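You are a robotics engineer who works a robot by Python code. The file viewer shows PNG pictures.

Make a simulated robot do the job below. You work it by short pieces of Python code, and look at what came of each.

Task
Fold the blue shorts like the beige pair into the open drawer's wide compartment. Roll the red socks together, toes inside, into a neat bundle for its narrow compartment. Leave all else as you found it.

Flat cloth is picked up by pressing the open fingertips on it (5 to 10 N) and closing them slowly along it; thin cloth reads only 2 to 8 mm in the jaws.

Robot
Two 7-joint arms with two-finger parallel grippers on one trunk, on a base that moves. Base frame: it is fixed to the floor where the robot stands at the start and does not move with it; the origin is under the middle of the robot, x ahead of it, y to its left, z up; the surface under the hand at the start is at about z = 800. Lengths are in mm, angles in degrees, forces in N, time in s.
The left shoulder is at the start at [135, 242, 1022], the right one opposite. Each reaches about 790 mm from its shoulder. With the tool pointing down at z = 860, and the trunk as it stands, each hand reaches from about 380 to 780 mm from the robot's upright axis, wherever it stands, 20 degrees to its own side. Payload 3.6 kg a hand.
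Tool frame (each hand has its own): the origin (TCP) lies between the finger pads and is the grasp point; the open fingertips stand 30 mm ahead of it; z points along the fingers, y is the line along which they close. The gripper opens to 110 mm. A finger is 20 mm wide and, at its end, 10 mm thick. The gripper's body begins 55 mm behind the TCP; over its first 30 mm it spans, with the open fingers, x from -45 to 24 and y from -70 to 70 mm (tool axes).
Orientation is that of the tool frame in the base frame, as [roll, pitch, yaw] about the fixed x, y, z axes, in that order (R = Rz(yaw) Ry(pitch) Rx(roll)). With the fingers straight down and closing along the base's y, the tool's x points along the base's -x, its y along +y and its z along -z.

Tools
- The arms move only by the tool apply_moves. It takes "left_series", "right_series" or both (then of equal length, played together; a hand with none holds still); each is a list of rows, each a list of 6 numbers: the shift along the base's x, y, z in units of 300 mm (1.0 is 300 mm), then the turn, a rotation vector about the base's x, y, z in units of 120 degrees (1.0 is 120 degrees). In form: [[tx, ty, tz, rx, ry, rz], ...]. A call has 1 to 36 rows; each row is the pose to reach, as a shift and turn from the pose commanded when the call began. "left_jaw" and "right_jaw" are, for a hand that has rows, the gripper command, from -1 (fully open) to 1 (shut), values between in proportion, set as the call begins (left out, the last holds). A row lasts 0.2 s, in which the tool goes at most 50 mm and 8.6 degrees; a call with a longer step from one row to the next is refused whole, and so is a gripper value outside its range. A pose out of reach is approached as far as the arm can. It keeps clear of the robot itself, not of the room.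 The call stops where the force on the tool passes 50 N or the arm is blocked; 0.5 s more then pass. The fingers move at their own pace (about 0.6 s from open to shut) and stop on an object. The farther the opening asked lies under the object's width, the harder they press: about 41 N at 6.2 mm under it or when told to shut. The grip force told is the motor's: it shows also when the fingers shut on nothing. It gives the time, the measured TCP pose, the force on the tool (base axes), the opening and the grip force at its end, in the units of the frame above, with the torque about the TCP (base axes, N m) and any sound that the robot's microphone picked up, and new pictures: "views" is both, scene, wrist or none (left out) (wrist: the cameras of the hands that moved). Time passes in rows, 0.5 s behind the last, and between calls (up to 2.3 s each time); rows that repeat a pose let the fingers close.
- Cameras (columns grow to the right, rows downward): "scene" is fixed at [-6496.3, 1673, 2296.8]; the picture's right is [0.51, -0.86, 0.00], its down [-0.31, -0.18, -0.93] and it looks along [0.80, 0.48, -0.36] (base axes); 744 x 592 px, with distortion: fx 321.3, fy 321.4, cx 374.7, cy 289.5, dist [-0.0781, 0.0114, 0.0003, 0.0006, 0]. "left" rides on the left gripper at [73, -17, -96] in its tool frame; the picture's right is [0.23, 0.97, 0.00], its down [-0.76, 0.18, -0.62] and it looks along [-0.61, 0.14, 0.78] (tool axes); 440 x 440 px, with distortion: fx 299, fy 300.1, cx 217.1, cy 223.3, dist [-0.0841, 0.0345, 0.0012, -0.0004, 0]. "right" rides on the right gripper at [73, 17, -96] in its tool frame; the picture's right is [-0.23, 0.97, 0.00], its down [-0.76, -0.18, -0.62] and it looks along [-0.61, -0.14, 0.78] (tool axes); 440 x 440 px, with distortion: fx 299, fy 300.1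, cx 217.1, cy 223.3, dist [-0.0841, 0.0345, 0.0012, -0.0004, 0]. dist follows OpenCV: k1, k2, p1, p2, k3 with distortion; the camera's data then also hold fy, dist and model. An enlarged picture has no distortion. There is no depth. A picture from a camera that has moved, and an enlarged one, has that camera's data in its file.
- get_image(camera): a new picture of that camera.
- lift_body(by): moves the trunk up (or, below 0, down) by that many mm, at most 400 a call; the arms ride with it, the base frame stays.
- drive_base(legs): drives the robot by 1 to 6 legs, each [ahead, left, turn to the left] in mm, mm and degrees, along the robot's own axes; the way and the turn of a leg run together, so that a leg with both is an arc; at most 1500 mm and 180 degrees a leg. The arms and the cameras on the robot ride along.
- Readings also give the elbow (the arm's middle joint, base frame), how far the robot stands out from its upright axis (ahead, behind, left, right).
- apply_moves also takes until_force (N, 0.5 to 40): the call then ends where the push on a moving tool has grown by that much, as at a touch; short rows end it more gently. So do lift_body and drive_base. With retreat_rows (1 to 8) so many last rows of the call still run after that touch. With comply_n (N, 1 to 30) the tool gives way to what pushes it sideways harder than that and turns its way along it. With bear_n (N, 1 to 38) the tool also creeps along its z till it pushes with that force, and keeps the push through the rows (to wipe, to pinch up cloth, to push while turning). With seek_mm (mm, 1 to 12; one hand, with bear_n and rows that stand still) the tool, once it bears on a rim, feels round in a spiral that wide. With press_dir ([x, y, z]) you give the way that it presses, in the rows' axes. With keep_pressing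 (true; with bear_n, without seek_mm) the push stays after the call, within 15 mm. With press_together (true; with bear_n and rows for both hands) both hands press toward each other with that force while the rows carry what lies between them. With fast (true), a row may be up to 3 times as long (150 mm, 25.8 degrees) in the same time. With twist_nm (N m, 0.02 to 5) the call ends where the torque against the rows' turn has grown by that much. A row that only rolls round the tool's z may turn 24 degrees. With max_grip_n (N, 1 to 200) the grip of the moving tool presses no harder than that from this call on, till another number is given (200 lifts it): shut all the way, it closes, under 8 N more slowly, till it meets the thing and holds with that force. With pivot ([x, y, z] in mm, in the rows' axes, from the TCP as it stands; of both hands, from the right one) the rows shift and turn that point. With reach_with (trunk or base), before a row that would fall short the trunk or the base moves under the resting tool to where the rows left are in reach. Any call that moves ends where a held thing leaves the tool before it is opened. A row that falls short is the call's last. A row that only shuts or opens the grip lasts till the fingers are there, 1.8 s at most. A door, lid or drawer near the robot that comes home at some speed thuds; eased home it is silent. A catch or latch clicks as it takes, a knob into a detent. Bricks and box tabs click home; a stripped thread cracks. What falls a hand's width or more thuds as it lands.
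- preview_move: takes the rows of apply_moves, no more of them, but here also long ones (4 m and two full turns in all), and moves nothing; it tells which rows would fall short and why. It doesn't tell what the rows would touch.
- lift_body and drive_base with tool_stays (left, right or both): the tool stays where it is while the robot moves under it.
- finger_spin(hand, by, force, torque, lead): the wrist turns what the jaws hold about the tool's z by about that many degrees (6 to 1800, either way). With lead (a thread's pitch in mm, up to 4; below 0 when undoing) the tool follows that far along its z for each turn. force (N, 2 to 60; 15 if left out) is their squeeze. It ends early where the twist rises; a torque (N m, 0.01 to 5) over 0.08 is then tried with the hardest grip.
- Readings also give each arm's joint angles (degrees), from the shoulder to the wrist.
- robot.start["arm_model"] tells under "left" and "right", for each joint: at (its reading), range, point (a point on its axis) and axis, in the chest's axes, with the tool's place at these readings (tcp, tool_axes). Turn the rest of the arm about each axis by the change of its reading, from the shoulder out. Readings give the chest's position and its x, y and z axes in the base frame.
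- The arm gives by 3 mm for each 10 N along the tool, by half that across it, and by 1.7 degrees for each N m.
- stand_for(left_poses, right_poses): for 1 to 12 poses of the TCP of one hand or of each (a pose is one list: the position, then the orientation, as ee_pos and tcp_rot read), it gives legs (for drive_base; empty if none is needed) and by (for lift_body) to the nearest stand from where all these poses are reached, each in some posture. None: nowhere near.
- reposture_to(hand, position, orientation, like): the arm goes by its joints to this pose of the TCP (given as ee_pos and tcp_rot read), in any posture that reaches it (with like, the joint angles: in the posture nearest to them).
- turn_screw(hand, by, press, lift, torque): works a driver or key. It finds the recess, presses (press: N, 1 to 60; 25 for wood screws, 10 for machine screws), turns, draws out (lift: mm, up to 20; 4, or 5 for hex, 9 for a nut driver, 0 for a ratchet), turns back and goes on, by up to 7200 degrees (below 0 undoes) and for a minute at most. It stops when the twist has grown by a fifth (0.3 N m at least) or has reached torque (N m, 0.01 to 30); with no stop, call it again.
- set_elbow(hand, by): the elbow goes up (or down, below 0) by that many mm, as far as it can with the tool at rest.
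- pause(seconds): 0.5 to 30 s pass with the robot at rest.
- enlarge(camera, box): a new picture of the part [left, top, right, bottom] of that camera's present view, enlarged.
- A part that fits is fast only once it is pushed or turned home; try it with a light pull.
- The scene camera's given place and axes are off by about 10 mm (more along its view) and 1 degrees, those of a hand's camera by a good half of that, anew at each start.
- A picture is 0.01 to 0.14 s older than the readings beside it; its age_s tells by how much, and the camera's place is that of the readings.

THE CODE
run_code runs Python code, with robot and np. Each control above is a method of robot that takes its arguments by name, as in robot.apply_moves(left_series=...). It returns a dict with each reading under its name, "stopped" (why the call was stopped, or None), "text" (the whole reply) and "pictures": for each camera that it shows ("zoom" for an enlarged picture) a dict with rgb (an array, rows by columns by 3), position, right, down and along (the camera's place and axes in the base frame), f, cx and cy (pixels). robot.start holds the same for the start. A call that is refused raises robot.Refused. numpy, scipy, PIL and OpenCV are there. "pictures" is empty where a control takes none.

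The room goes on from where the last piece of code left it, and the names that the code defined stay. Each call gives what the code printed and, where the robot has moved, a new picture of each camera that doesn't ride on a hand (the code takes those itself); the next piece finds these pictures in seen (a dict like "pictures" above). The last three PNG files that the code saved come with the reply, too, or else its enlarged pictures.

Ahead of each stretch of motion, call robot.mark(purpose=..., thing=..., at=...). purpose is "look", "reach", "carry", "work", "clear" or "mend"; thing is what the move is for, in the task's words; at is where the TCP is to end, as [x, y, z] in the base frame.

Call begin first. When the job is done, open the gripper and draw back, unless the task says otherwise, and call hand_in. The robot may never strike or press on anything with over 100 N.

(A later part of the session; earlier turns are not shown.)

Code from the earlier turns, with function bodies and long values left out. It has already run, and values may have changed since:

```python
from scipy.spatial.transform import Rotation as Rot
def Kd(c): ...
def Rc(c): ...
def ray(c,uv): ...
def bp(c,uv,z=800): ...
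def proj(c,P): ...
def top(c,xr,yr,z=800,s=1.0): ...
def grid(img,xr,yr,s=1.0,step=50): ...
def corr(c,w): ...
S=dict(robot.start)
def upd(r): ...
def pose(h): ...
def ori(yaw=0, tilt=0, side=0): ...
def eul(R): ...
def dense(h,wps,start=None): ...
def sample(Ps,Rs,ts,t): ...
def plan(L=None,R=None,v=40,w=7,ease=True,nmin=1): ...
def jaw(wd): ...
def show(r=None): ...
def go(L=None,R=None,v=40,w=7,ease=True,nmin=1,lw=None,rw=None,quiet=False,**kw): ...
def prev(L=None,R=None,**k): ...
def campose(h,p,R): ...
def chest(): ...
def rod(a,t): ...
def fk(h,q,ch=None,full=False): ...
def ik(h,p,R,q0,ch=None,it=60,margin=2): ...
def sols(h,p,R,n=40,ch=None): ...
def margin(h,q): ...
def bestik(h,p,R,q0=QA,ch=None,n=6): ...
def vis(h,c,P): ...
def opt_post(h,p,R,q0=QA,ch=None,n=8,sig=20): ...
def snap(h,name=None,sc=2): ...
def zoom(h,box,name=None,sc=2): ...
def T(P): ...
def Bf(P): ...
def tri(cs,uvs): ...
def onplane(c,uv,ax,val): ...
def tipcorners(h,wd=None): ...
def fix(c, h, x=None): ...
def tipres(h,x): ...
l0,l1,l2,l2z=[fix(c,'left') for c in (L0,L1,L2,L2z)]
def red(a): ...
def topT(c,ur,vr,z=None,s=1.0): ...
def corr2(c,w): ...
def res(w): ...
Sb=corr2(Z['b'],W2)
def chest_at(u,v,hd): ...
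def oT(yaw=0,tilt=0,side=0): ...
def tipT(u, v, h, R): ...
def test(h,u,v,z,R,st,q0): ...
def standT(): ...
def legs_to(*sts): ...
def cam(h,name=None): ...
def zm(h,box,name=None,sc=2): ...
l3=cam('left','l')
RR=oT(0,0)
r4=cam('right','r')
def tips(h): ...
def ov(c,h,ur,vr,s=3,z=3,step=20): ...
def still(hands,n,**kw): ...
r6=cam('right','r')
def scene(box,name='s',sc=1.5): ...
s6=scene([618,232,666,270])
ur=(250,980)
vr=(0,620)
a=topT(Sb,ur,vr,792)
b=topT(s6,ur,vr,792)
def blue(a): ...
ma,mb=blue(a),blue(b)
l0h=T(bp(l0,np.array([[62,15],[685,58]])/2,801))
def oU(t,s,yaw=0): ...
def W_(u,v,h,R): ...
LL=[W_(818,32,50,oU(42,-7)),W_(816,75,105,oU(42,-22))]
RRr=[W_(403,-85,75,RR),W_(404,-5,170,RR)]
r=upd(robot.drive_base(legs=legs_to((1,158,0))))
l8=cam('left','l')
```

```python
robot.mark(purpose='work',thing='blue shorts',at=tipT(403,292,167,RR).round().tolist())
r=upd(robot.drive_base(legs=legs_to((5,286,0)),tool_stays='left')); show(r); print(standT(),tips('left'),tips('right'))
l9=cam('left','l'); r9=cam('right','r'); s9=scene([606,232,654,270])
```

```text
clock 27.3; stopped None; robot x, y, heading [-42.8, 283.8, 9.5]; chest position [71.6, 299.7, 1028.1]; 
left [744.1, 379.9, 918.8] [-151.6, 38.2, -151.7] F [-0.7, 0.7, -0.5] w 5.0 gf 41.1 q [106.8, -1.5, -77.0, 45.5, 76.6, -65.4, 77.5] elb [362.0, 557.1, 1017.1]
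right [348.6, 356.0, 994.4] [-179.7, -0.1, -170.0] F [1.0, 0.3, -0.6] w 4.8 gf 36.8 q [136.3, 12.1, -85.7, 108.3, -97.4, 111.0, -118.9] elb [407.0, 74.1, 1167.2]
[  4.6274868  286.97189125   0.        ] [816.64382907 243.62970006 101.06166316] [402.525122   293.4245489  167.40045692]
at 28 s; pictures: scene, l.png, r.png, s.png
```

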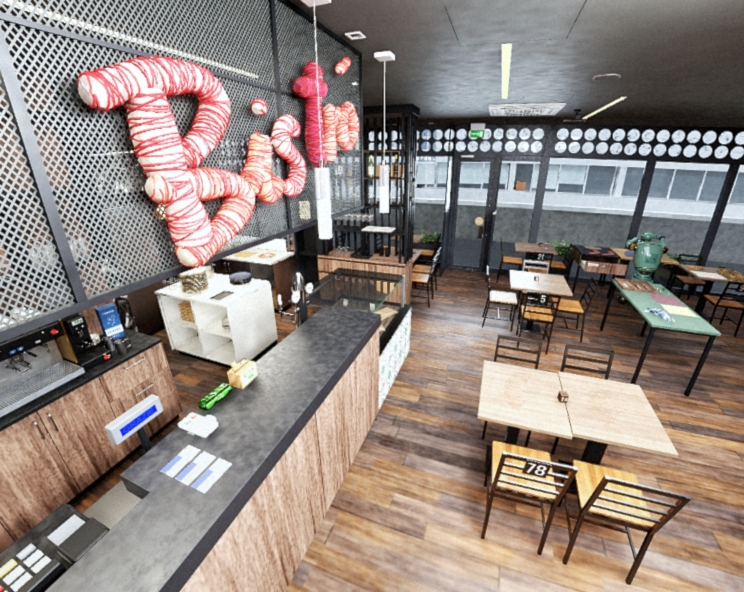

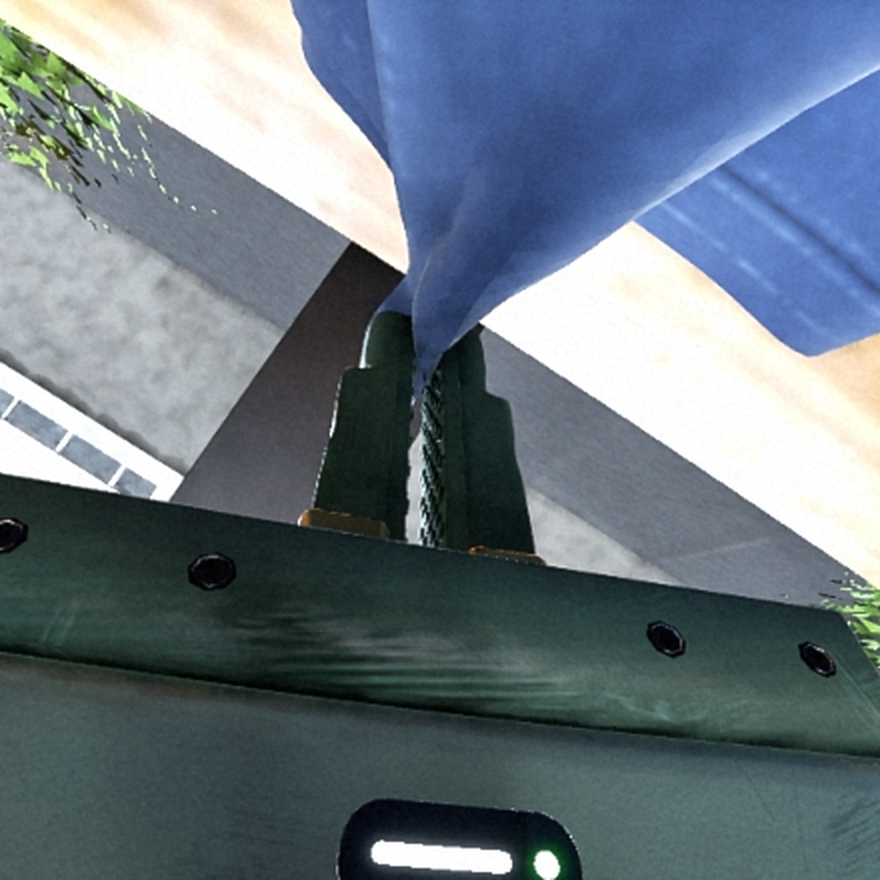

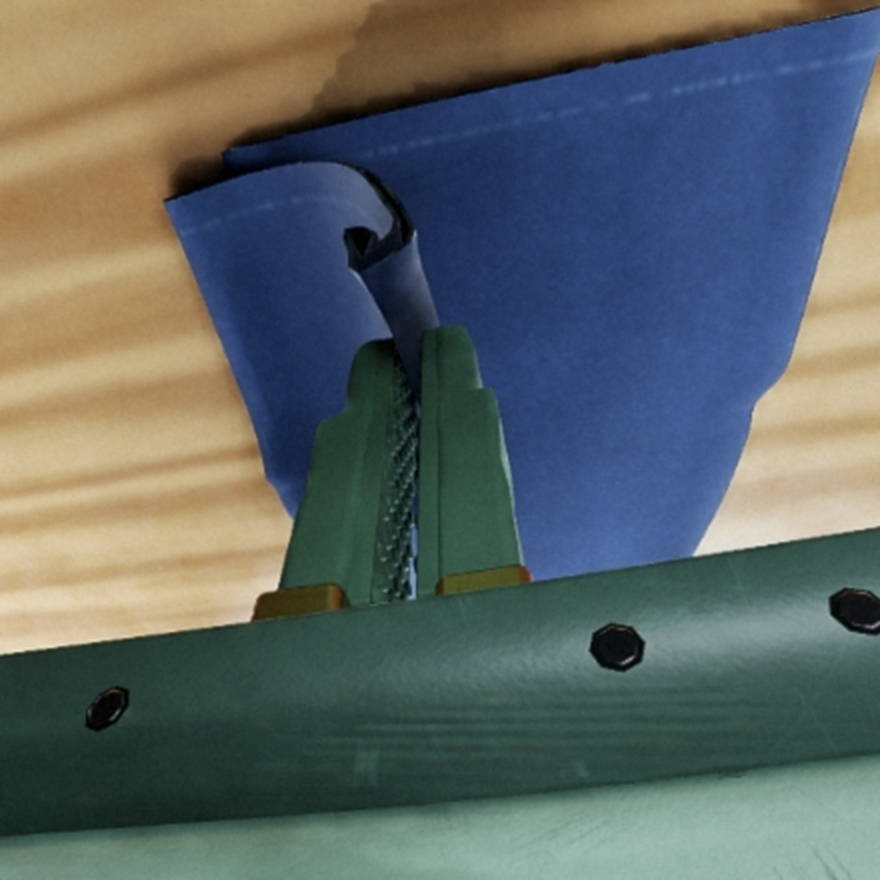

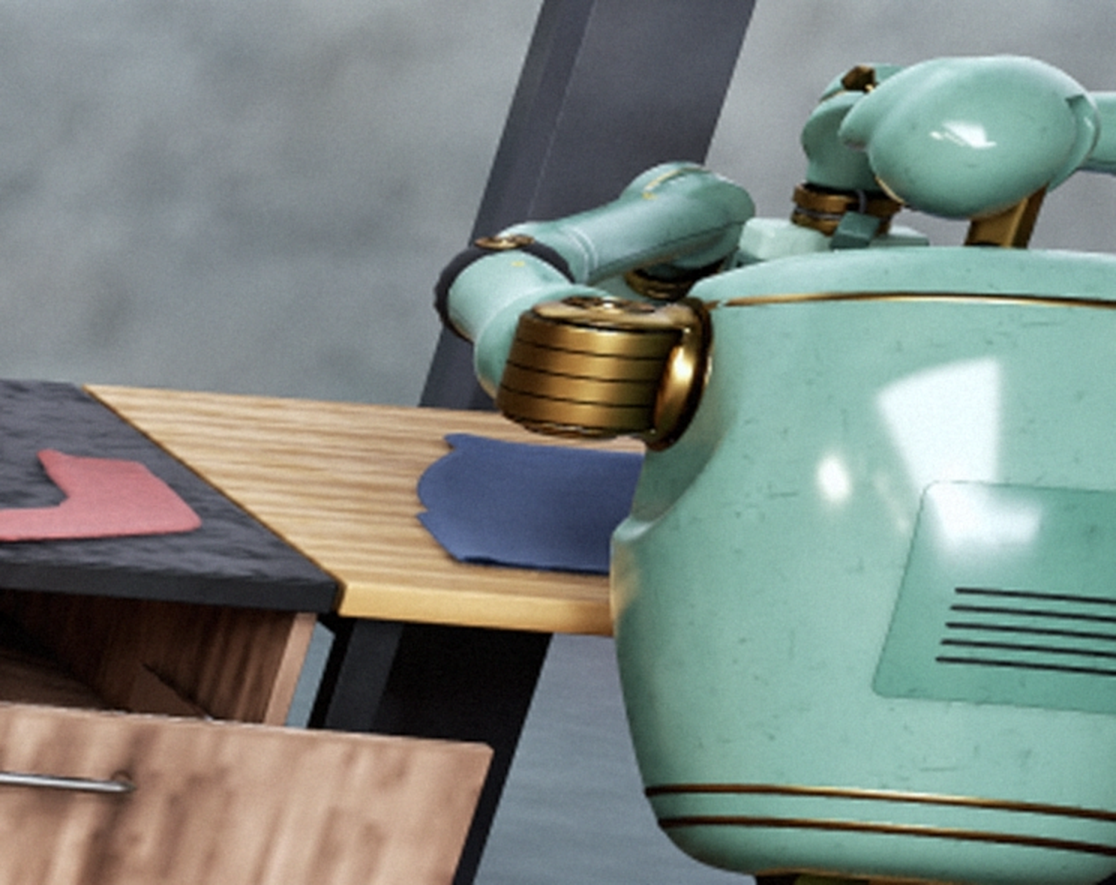

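```python
ur=(300,700); vr=(120,560)
a=grid(topT(r9,ur,vr,801,2),ur,vr,2,20); a.save('z.png')
print('hem lower',T(bp(r9,np.array([(224,152),(879,12),(165,201),(790,365)])/2,801)).round())
print('waist lower',T(bp(l9,np.array([(812,354),(640,223),(879,335),(879,290),(720,170)])/2,803)).round(), T(bp(l9,np.array([(812,354)])/2,808)).round())
print(T(tri([l9,l8],[np.array((812,354))/2,np.array((806,351))/2])[0]))
RLe=oU(42,-25); RRe=oU(0,-8)
LL=[W_(815,280,72,oU(42,-24)),W_(814,300,30,RLe)]
RRr=[W_(398,375,105,oU(0,-4)),W_(394,424,32,RRe)]
prev(L=LL,R=RRr,v=28);
```

```text
hem lower [[369. 207. 801.]
 [374. 484. 801.]
 [382. 171. 801.]
 [538. 471. 801.]]
waist lower [[850. 361. 803.]
 [847. 281. 803.]
 [825. 364. 803.]
 [811. 348. 803.]
 [810. 287. 803.]] [[844. 357. 808.]]
[773.87814905 311.99972028 866.50551079]
7 rows: every row is in reach
at 28 s; pictures: scene, z.png
```

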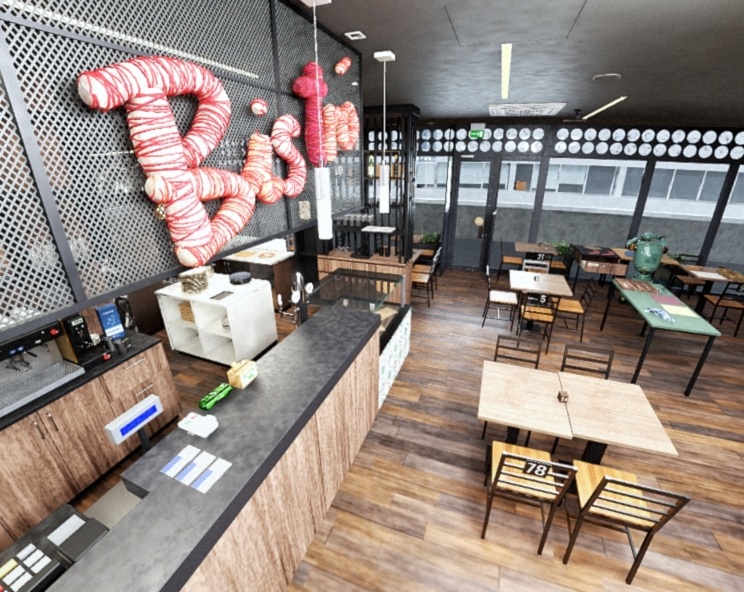

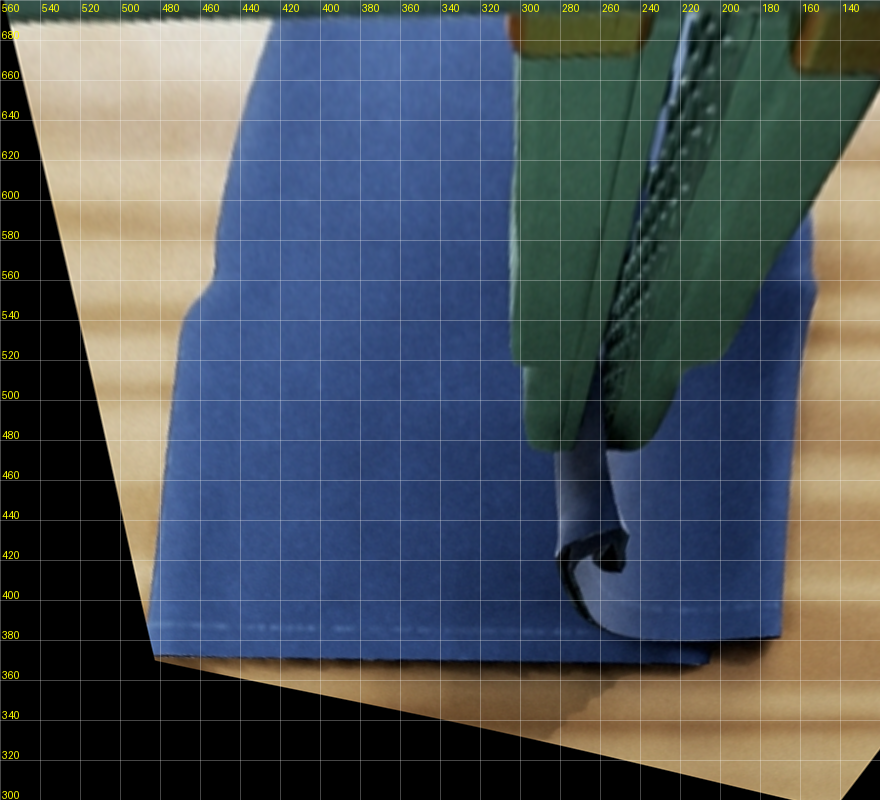

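```python
LL=[W_(817,281,72,oU(42,-24)),W_(817,303,30,RLe)]
RRr=[W_(403,380,105,oU(0,-4)),W_(404,430,26,RRe)]
prev(L=LL,R=RRr,v=28)
robot.mark(purpose='work',thing='blue shorts',at=LL[-1][0].round().tolist())
go(L=LL,R=RRr,v=25); print(tips('left'),tips('right'))
l10=cam('left','l'); r10=cam('right','r'); s10=scene([606,232,654,270])
```

```text
8 rows: every row is in reach
clock 30.4; stopped None; robot x, y, heading [-42.8, 283.7, 9.5]; chest position [71.6, 299.5, 1028.1]; 
left [733.8, 439.6, 847.7] [-148.0, 37.1, -149.9] F [-2.1, 1.1, 0.2] w 5.0 gf 41.1 q [101.2, 11.2, -84.2, 57.3, 74.6, -53.5, 78.0] elb [348.9, 624.1, 983.0]
right [327.0, 494.5, 852.0] [-172.0, 0.1, -170.4] F [3.1, -0.6, -0.2] w 4.8 gf 37.9 q [124.8, -20.0, -100.2, 80.7, -103.6, 103.1, -114.9] elb [377.8, 242.0, 1094.8]
  > left joints allow a turn about the tool's z of: [130.0, 0.0]
  > right joints allow a turn about the tool's z of: [20.0, -50.0]
[816.24995238 302.97766921  30.40831403] [404.19057009 429.57256667  25.29200319]
at 30 s; pictures: scene, l.png, r.png, s.png
```

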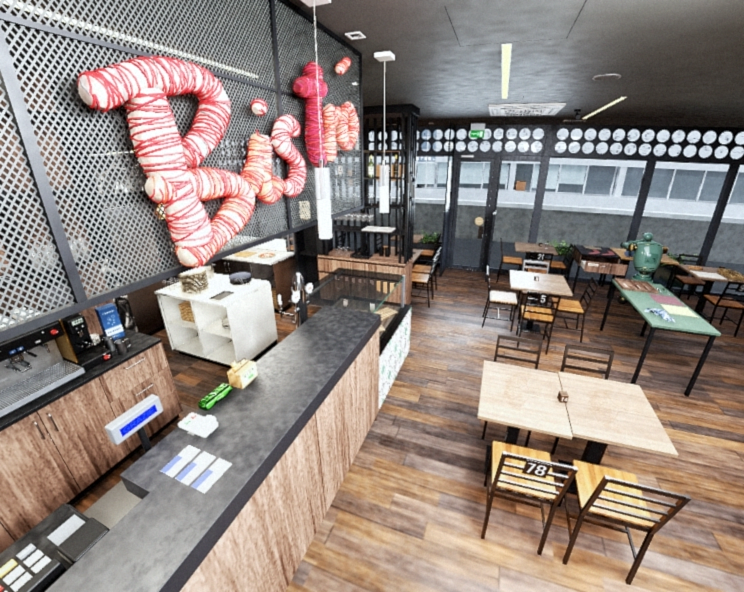

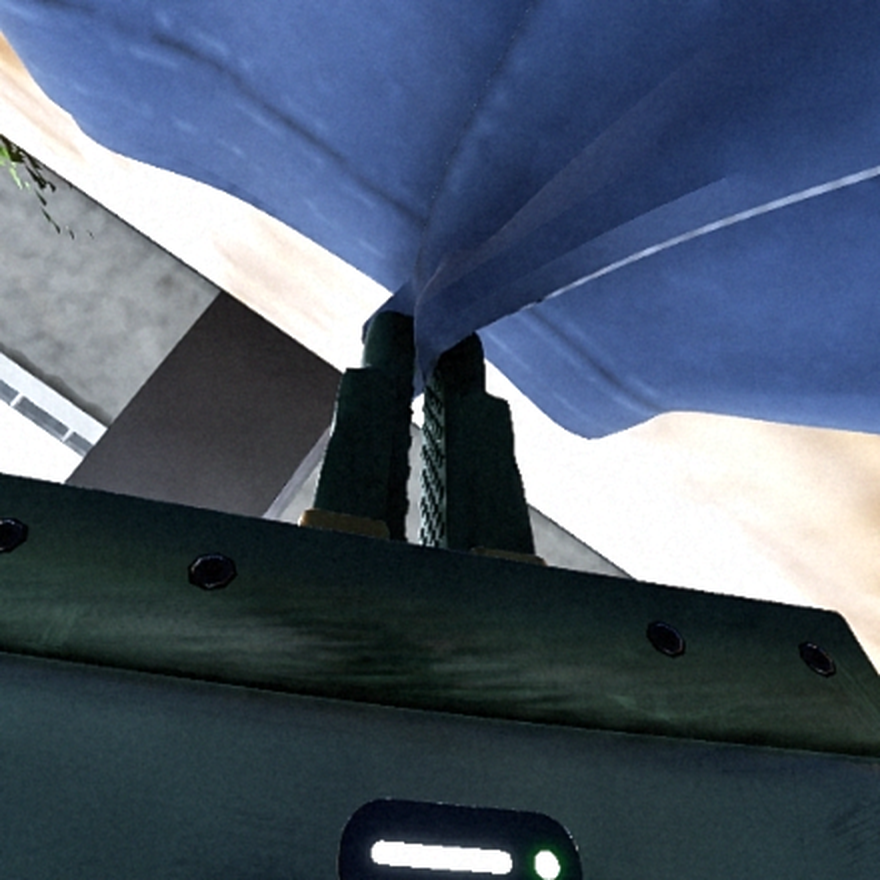

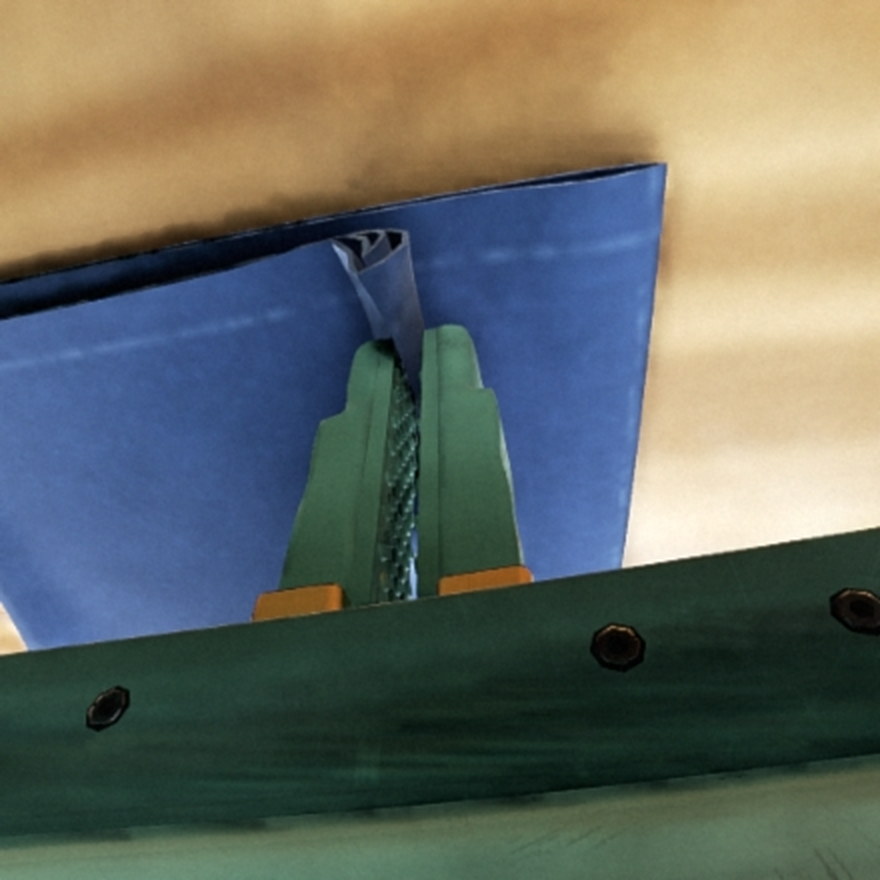

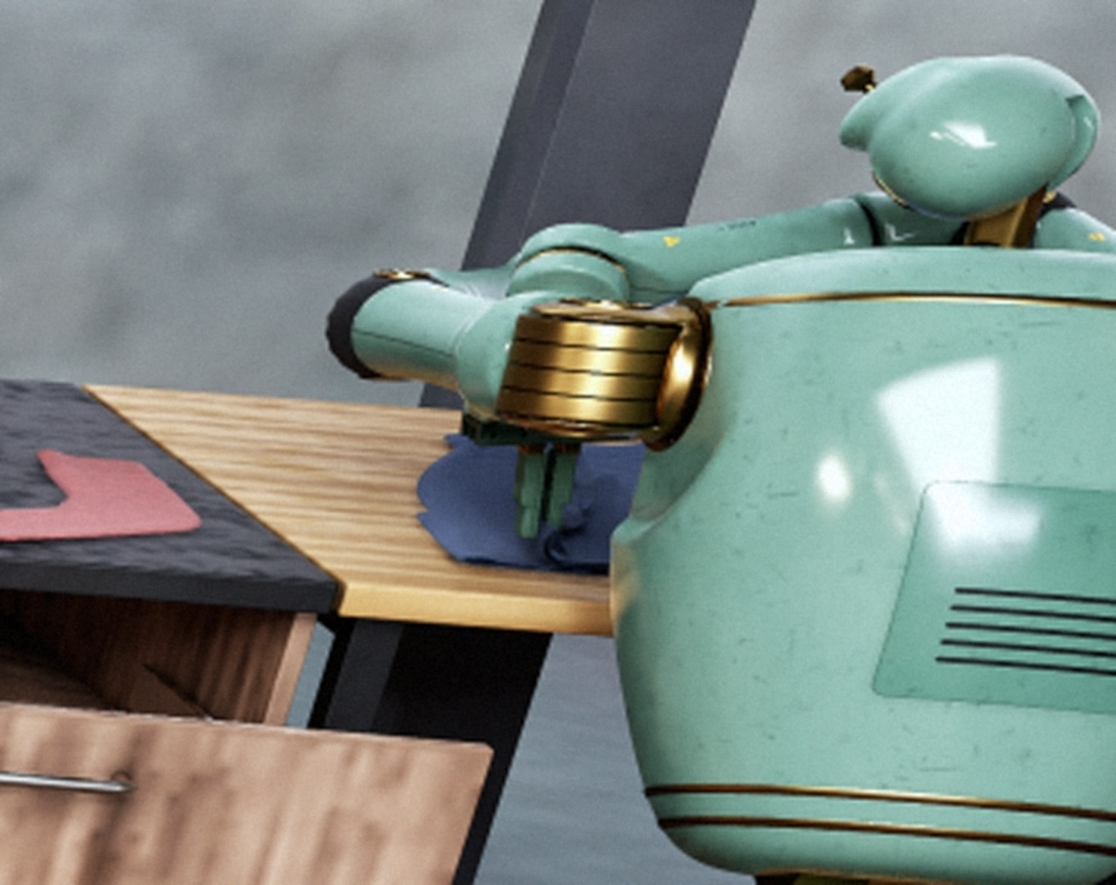

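```python
scene([622,246,640,260],'s',1.3)
a=topT(l10,(700,900),(130,420),808,3); grid(a,(700,900),(130,420),3,20).save('z.png')
a=topT(r10,(340,500),(290,540),803,3); grid(a,(340,500),(290,540),3,20).save('z2.png')
```

```text
at 30 s; pictures: s.png, z.png, z2.png
```

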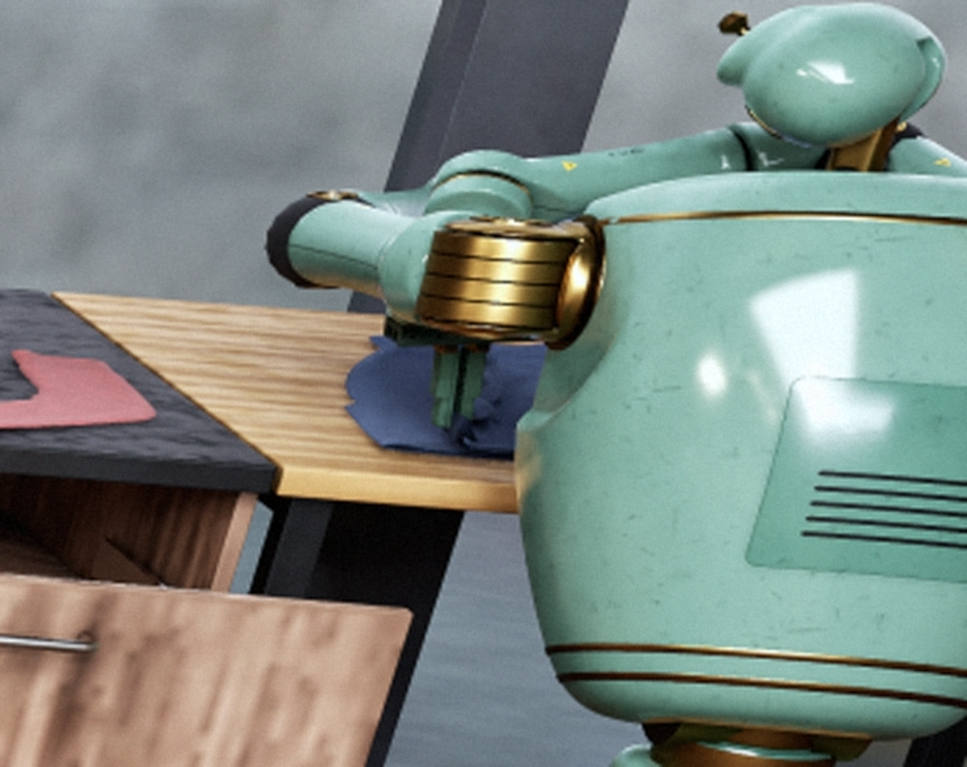

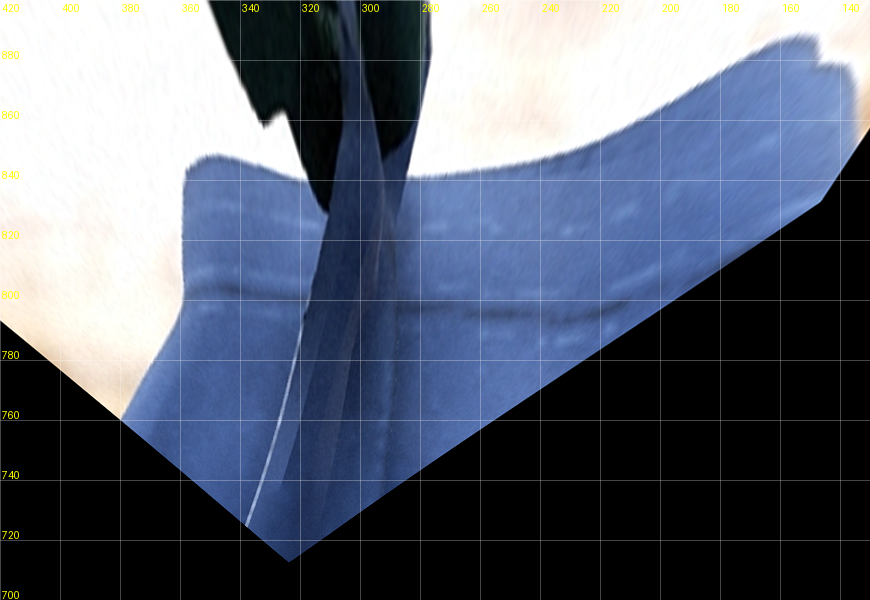

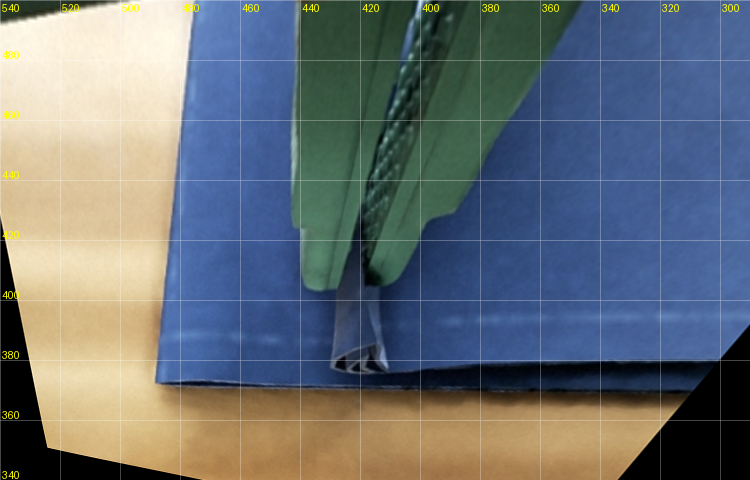

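```python
pl,Rl=pose('left'); pr,Rr=pose('right')
LL=[W_(817,308,36,RLe),W_(812,330,70,oU(40,-22)),W_(760,370,190,oU(25,-5))]
RRr=[W_(404,431,28,RRe),W_(408,425,70,oU(0,-5)),W_(450,300,200,oU(5,0))]
a=plan(L=LL,R=RRr,v=30)
for k in a: a[k]=[[0]*6]*2+a[k]
print(robot.preview_move(**a)['text'])
robot.mark(purpose='clear',thing='blue shorts',at=LL[-1][0].round().tolist())
r=upd(robot.apply_moves(**a,left_jaw=jaw(64),right_jaw=-1)); show(r)
l11=cam('left','l'); r11=cam('right','r'); s11=scene([606,232,654,270])
```

```text
every row is in reach
clock 33.5; stopped None; robot x, y, heading [-42.9, 283.7, 9.5]; chest position [71.8, 299.8, 1027.7]; 
left [676.6, 491.1, 1013.8] [-174.2, 25.4, -168.1] F [-0.1, 0.4, -0.3] w 64.6 gf 0.1 q [121.8, 9.3, -79.4, 49.6, 110.8, -102.8, 73.2] elb [345.0, 614.1, 1096.0]
right [391.2, 369.4, 1027.5] [179.7, 5.1, -170.4] F [-0.2, 0.5, -0.1] w 109.9 gf 0.1 q [141.6, 11.0, -88.6, 99.2, -98.7, 112.0, -127.5] elb [394.1, 77.9, 1191.0]
  > left joints allow a turn about the tool's z of: [240.0, -100.0]
  > right joints allow a turn about the tool's z of: [320.0, -40.0]
at 33 s; pictures: scene, l.png, r.png, s.png
```

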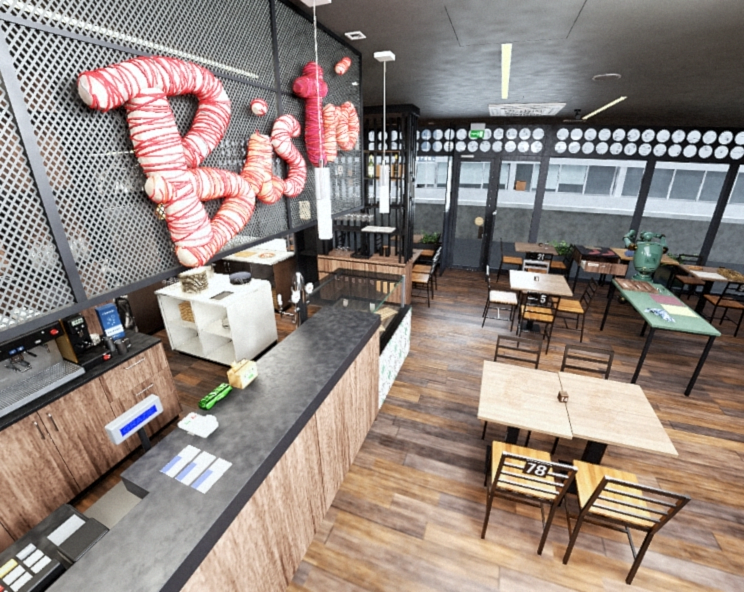

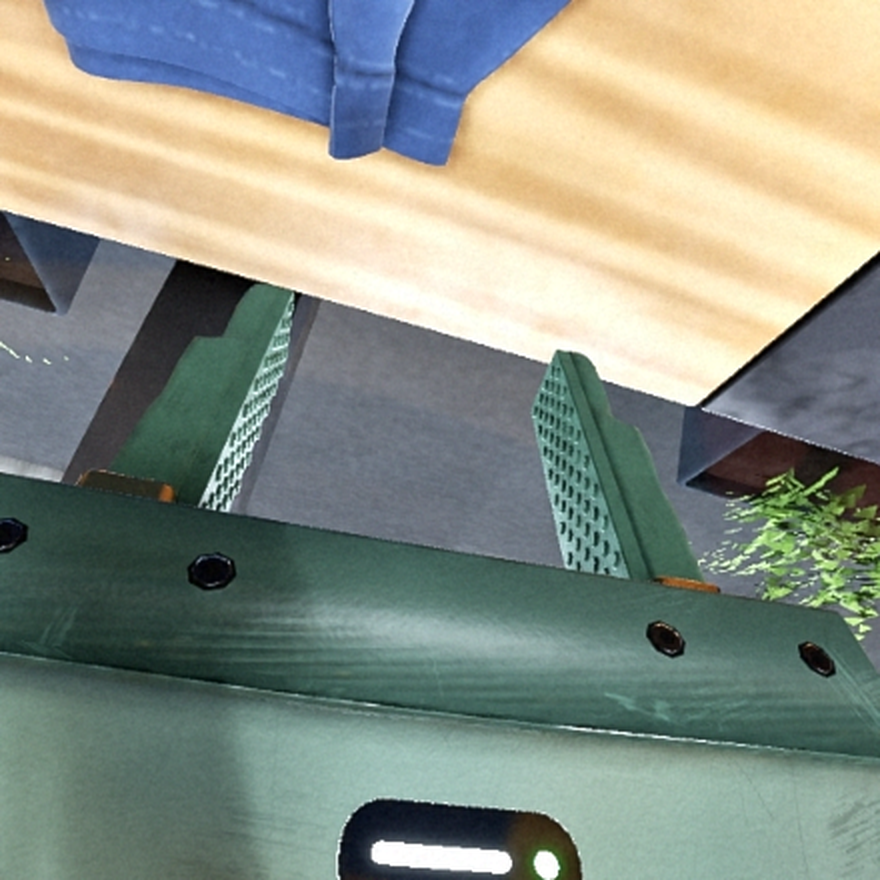

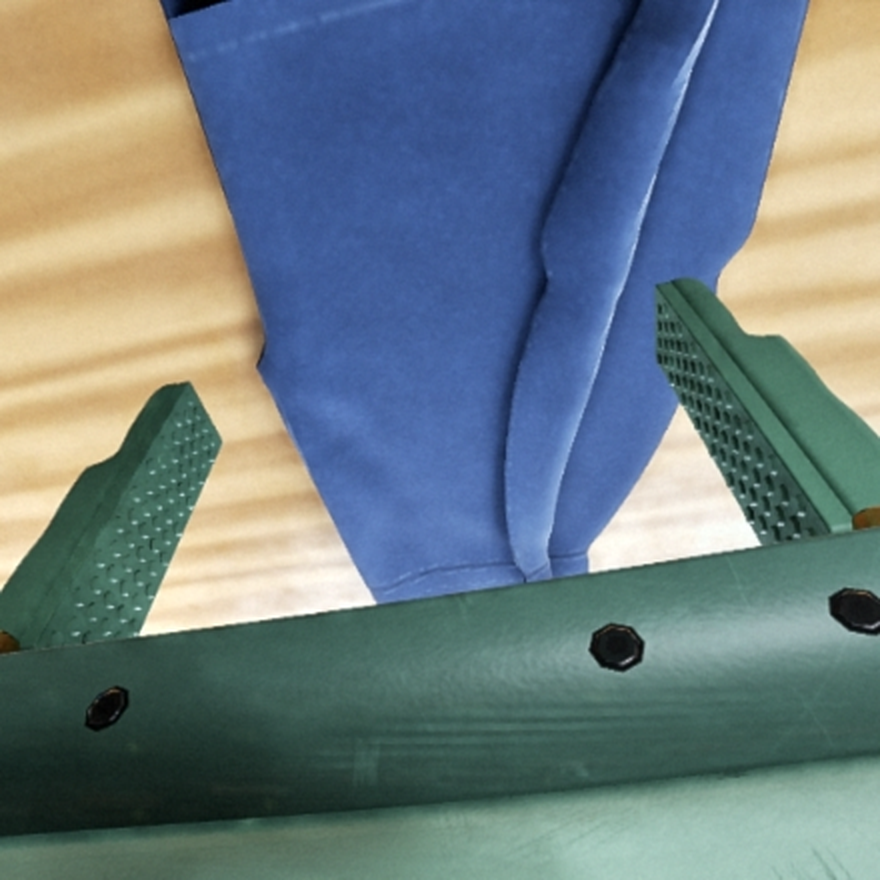

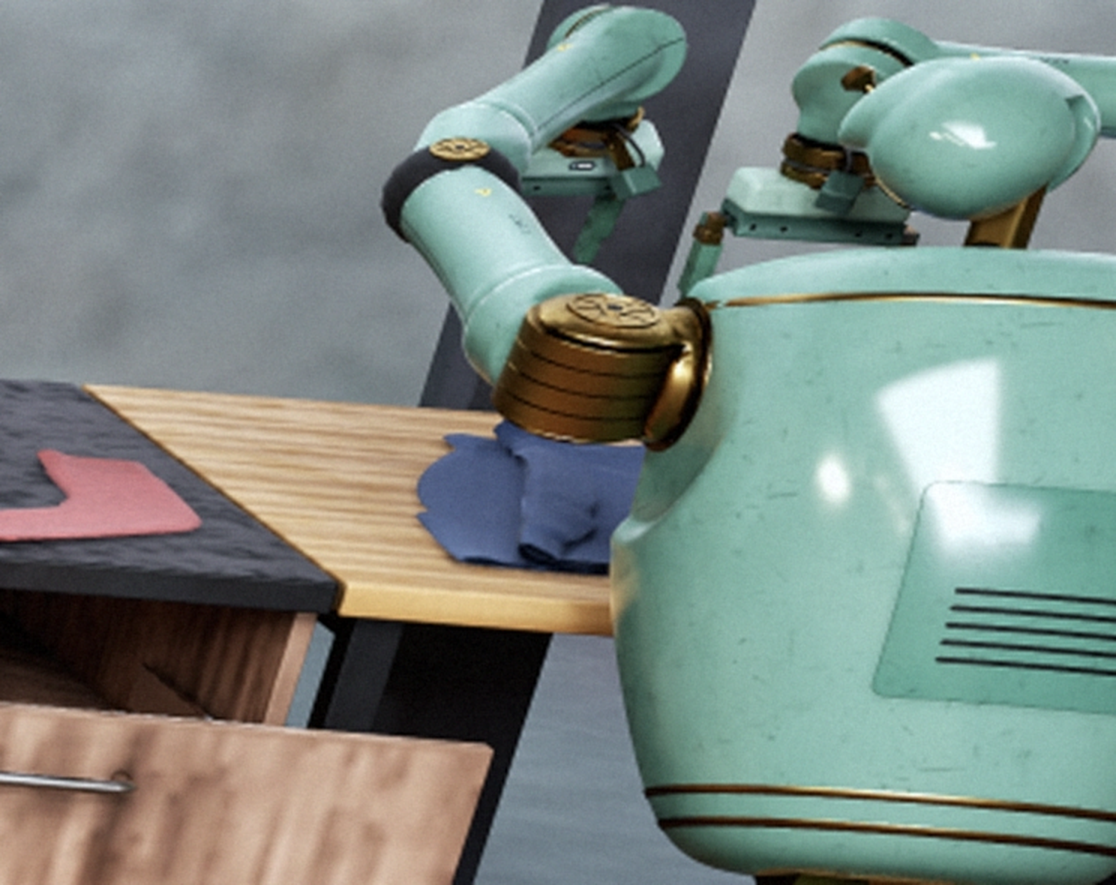

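```python
ur=(340,900); vr=(130,540)
a=topT(r11,ur,vr,810,1.8); b=topT(l11,ur,vr,810,1.8)
grid(a,ur,vr,1.8,20).save('z.png')
zr=zm('right',[220,0,420,200],'z2',2.2)
zl=zm('left',[130,0,250,120],'z3',2)
```

```text
at 33 s; pictures: z.png, z2.png, z3.png
```

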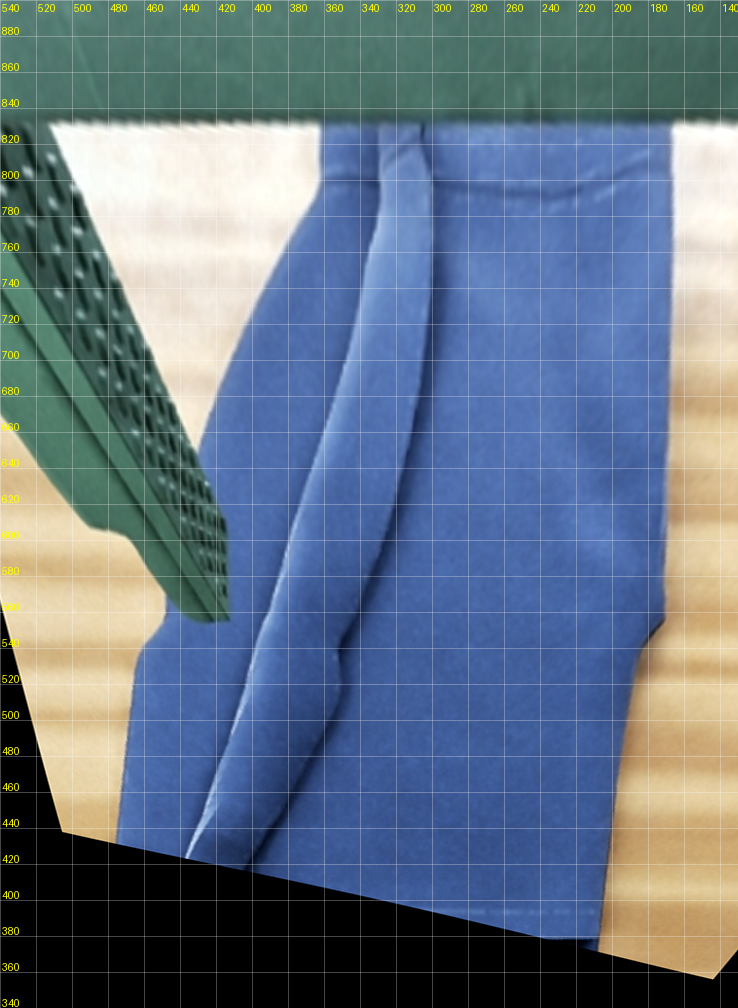

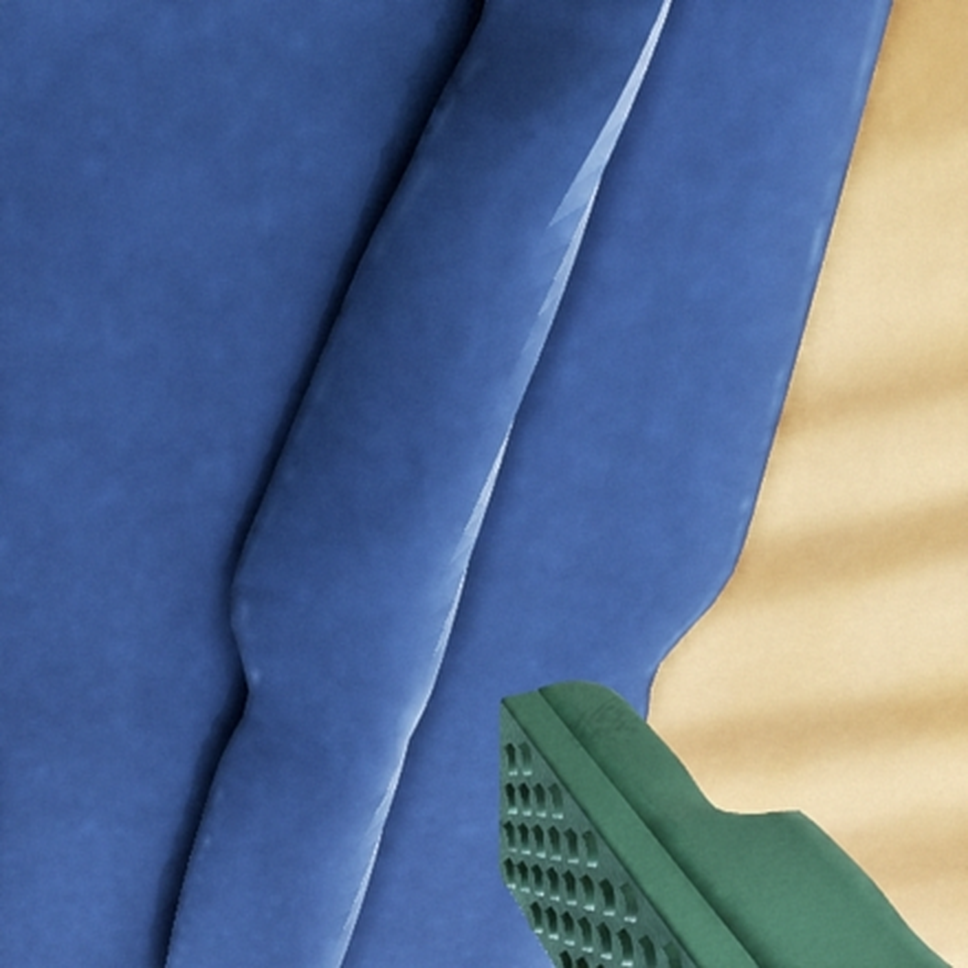

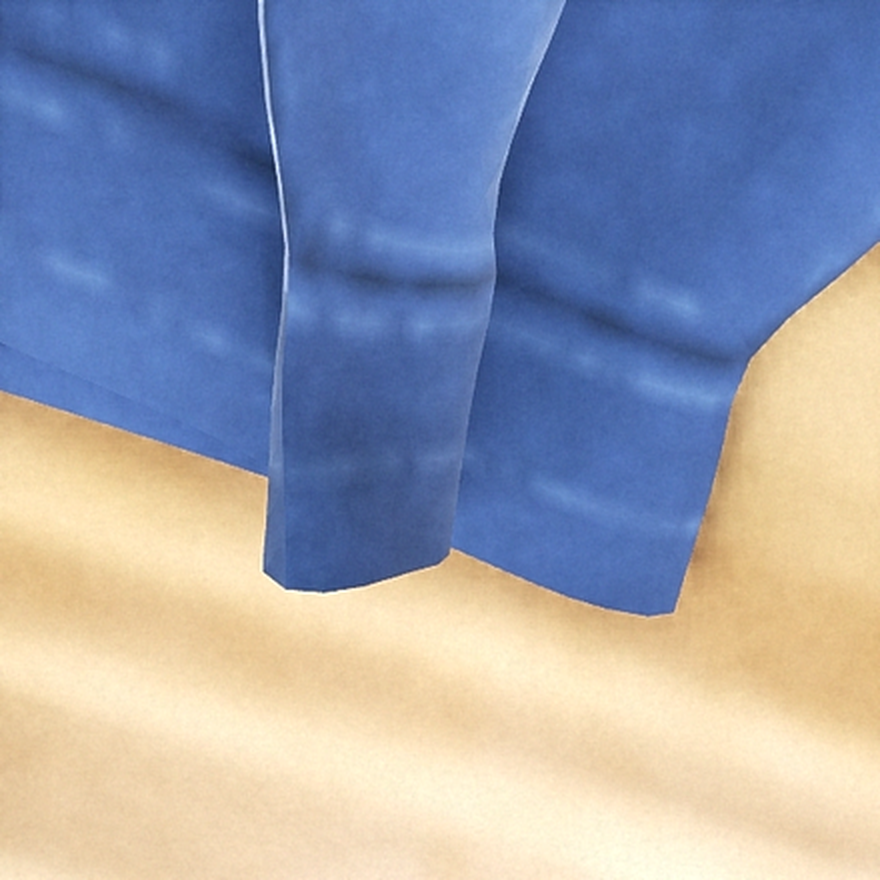

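```python
RS=oT(-106,0); R9=oT(-90,0)
LL=[W_(670,325,130,oT(-60,8)),W_(594,298,24,RS)]
RRr=[W_(500,150,180,oT(-50,0)),W_(580,70,150,R9)]
prev(L=LL,R=RRr)
robot.mark(purpose='mend',thing='blue shorts',at=LL[-1][0].round().tolist())
go(L=LL,R=RRr,lw=110,rw=70)
go(L=[W_(594,298,2,RS)],v=4,ease=False,until_force=2); print(tips('left'))
l12=cam('left','l')
```

```text
16 rows: every row is in reach
clock 37.1; stopped None; robot x, y, heading [-42.8, 283.7, 9.5]; chest position [71.0, 299.4, 1029.1]; 
left [536.2, 391.0, 851.2] [179.7, -0.1, 83.4] F [0.5, 0.4, -0.2] w 109.9 gf 0.0 q [101.2, 8.2, -74.9, 76.0, 123.9, -126.9, 4.4] elb [353.1, 608.9, 989.0]
right [560.3, 165.0, 977.4] [-179.7, -0.3, 99.1] F [-0.2, 0.4, -0.3] w 69.8 gf 0.1 q [135.0, 39.0, -101.7, 89.9, -108.6, 116.9, -78.8] elb [391.7, -68.2, 1132.0]
  > left joints allow a turn about the tool's z of: [190.0, -210.0]
  > right joints allow a turn about the tool's z of: [280.0, -90.0]
clock 38.8; stopped stopped in row 6 (left hand): the force on the tool changed by as much as was asked; the commanded pose now lies on the row's line, as far along as the tool got; robot x, y, heading [-42.8, 283.7, 9.5]; chest position [71.1, 299.3, 1029.0]; 
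left [536.1, 391.9, 835.8] [179.8, -0.1, 83.5] F [0.3, 0.1, 1.0] w 109.9 gf 0.0 q [99.3, 8.5, -74.9, 76.2, 121.3, -125.6, 3.4] elb [351.0, 610.0, 978.9]
right [560.2, 165.0, 977.2] [-179.7, -0.3, 99.2] F [-0.2, 0.7, -0.3] w 69.8 gf 0.1 q [135.0, 39.0, -101.7, 90.0, -108.7, 116.9, -78.9] elb [391.7, -68.2, 1132.0]
  > left joints allow a turn about the tool's z of: [190.0, -210.0]
  > stopped in row 6 (left hand): the force on the tool changed by as much as was asked; the commanded pose now lies on the row's line, as far along as the tool got
[593.54496285 298.06477234   8.80022846]
at 39 s; pictures: scene, l.png
```

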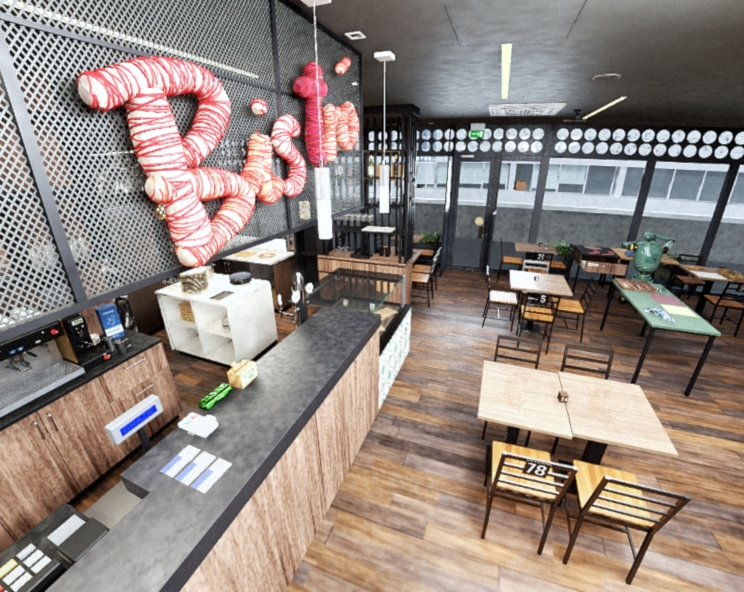

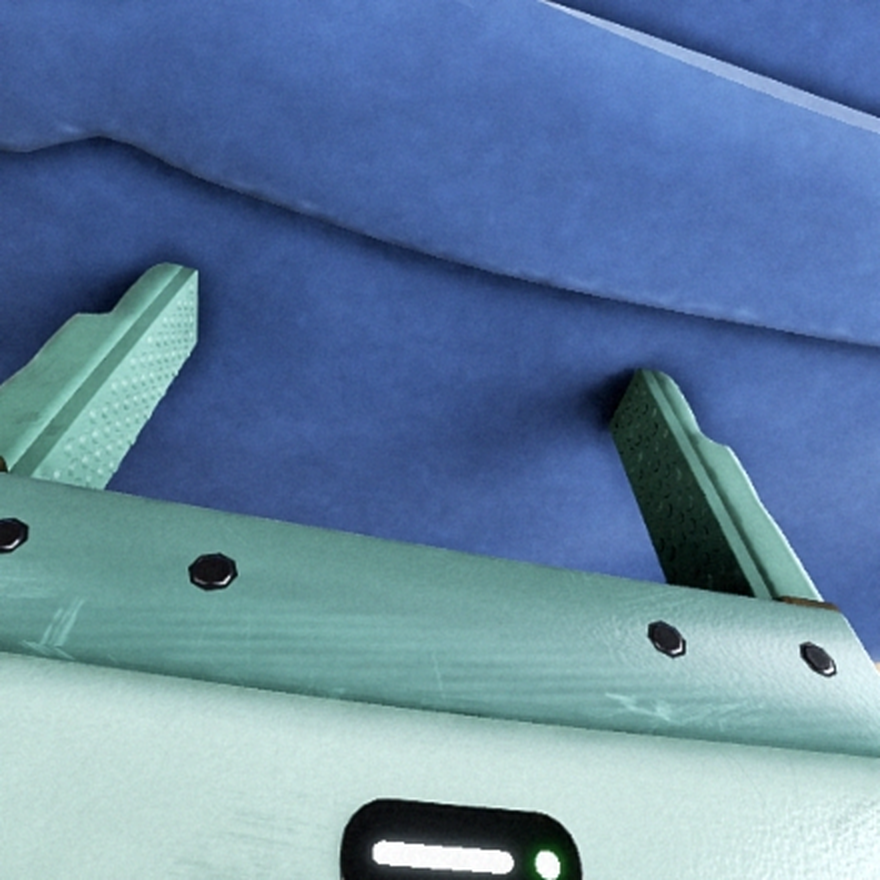

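```python
robot.mark(purpose='mend',thing='blue shorts',at=tipT(638,452,12,RS).round().tolist())
go(L=[W_(596,306,11.3,RS),W_(617,380,11.5,RS)],v=12,ease=False); print(tips('left'))
l13=cam('left','l'); r13=cam('right','r'); s13=scene([606,232,654,270])
```

```text
clock 40.8; stopped None; robot x, y, heading [-42.8, 283.7, 9.5]; chest position [71.2, 299.4, 1029.0]; 
left [545.5, 477.1, 837.7] [-179.8, 0.3, 83.5] F [0.1, 0.2, 0.2] w 109.9 gf 0.1 q [98.4, 19.2, -72.5, 78.8, 122.7, -126.9, -4.2] elb [332.0, 666.0, 977.1]
right [560.2, 165.1, 977.3] [-179.7, -0.3, 99.2] F [-0.1, 0.5, -0.2] w 69.8 gf 0.2 q [135.0, 39.0, -101.7, 90.0, -108.7, 116.9, -78.9] elb [391.7, -68.2, 1132.0]
  > left joints allow a turn about the tool's z of: [190.0, -220.0]
[616.61904896 380.40126309  10.700594  ]
at 41 s; pictures: scene, l.png, r.png, s.png
```

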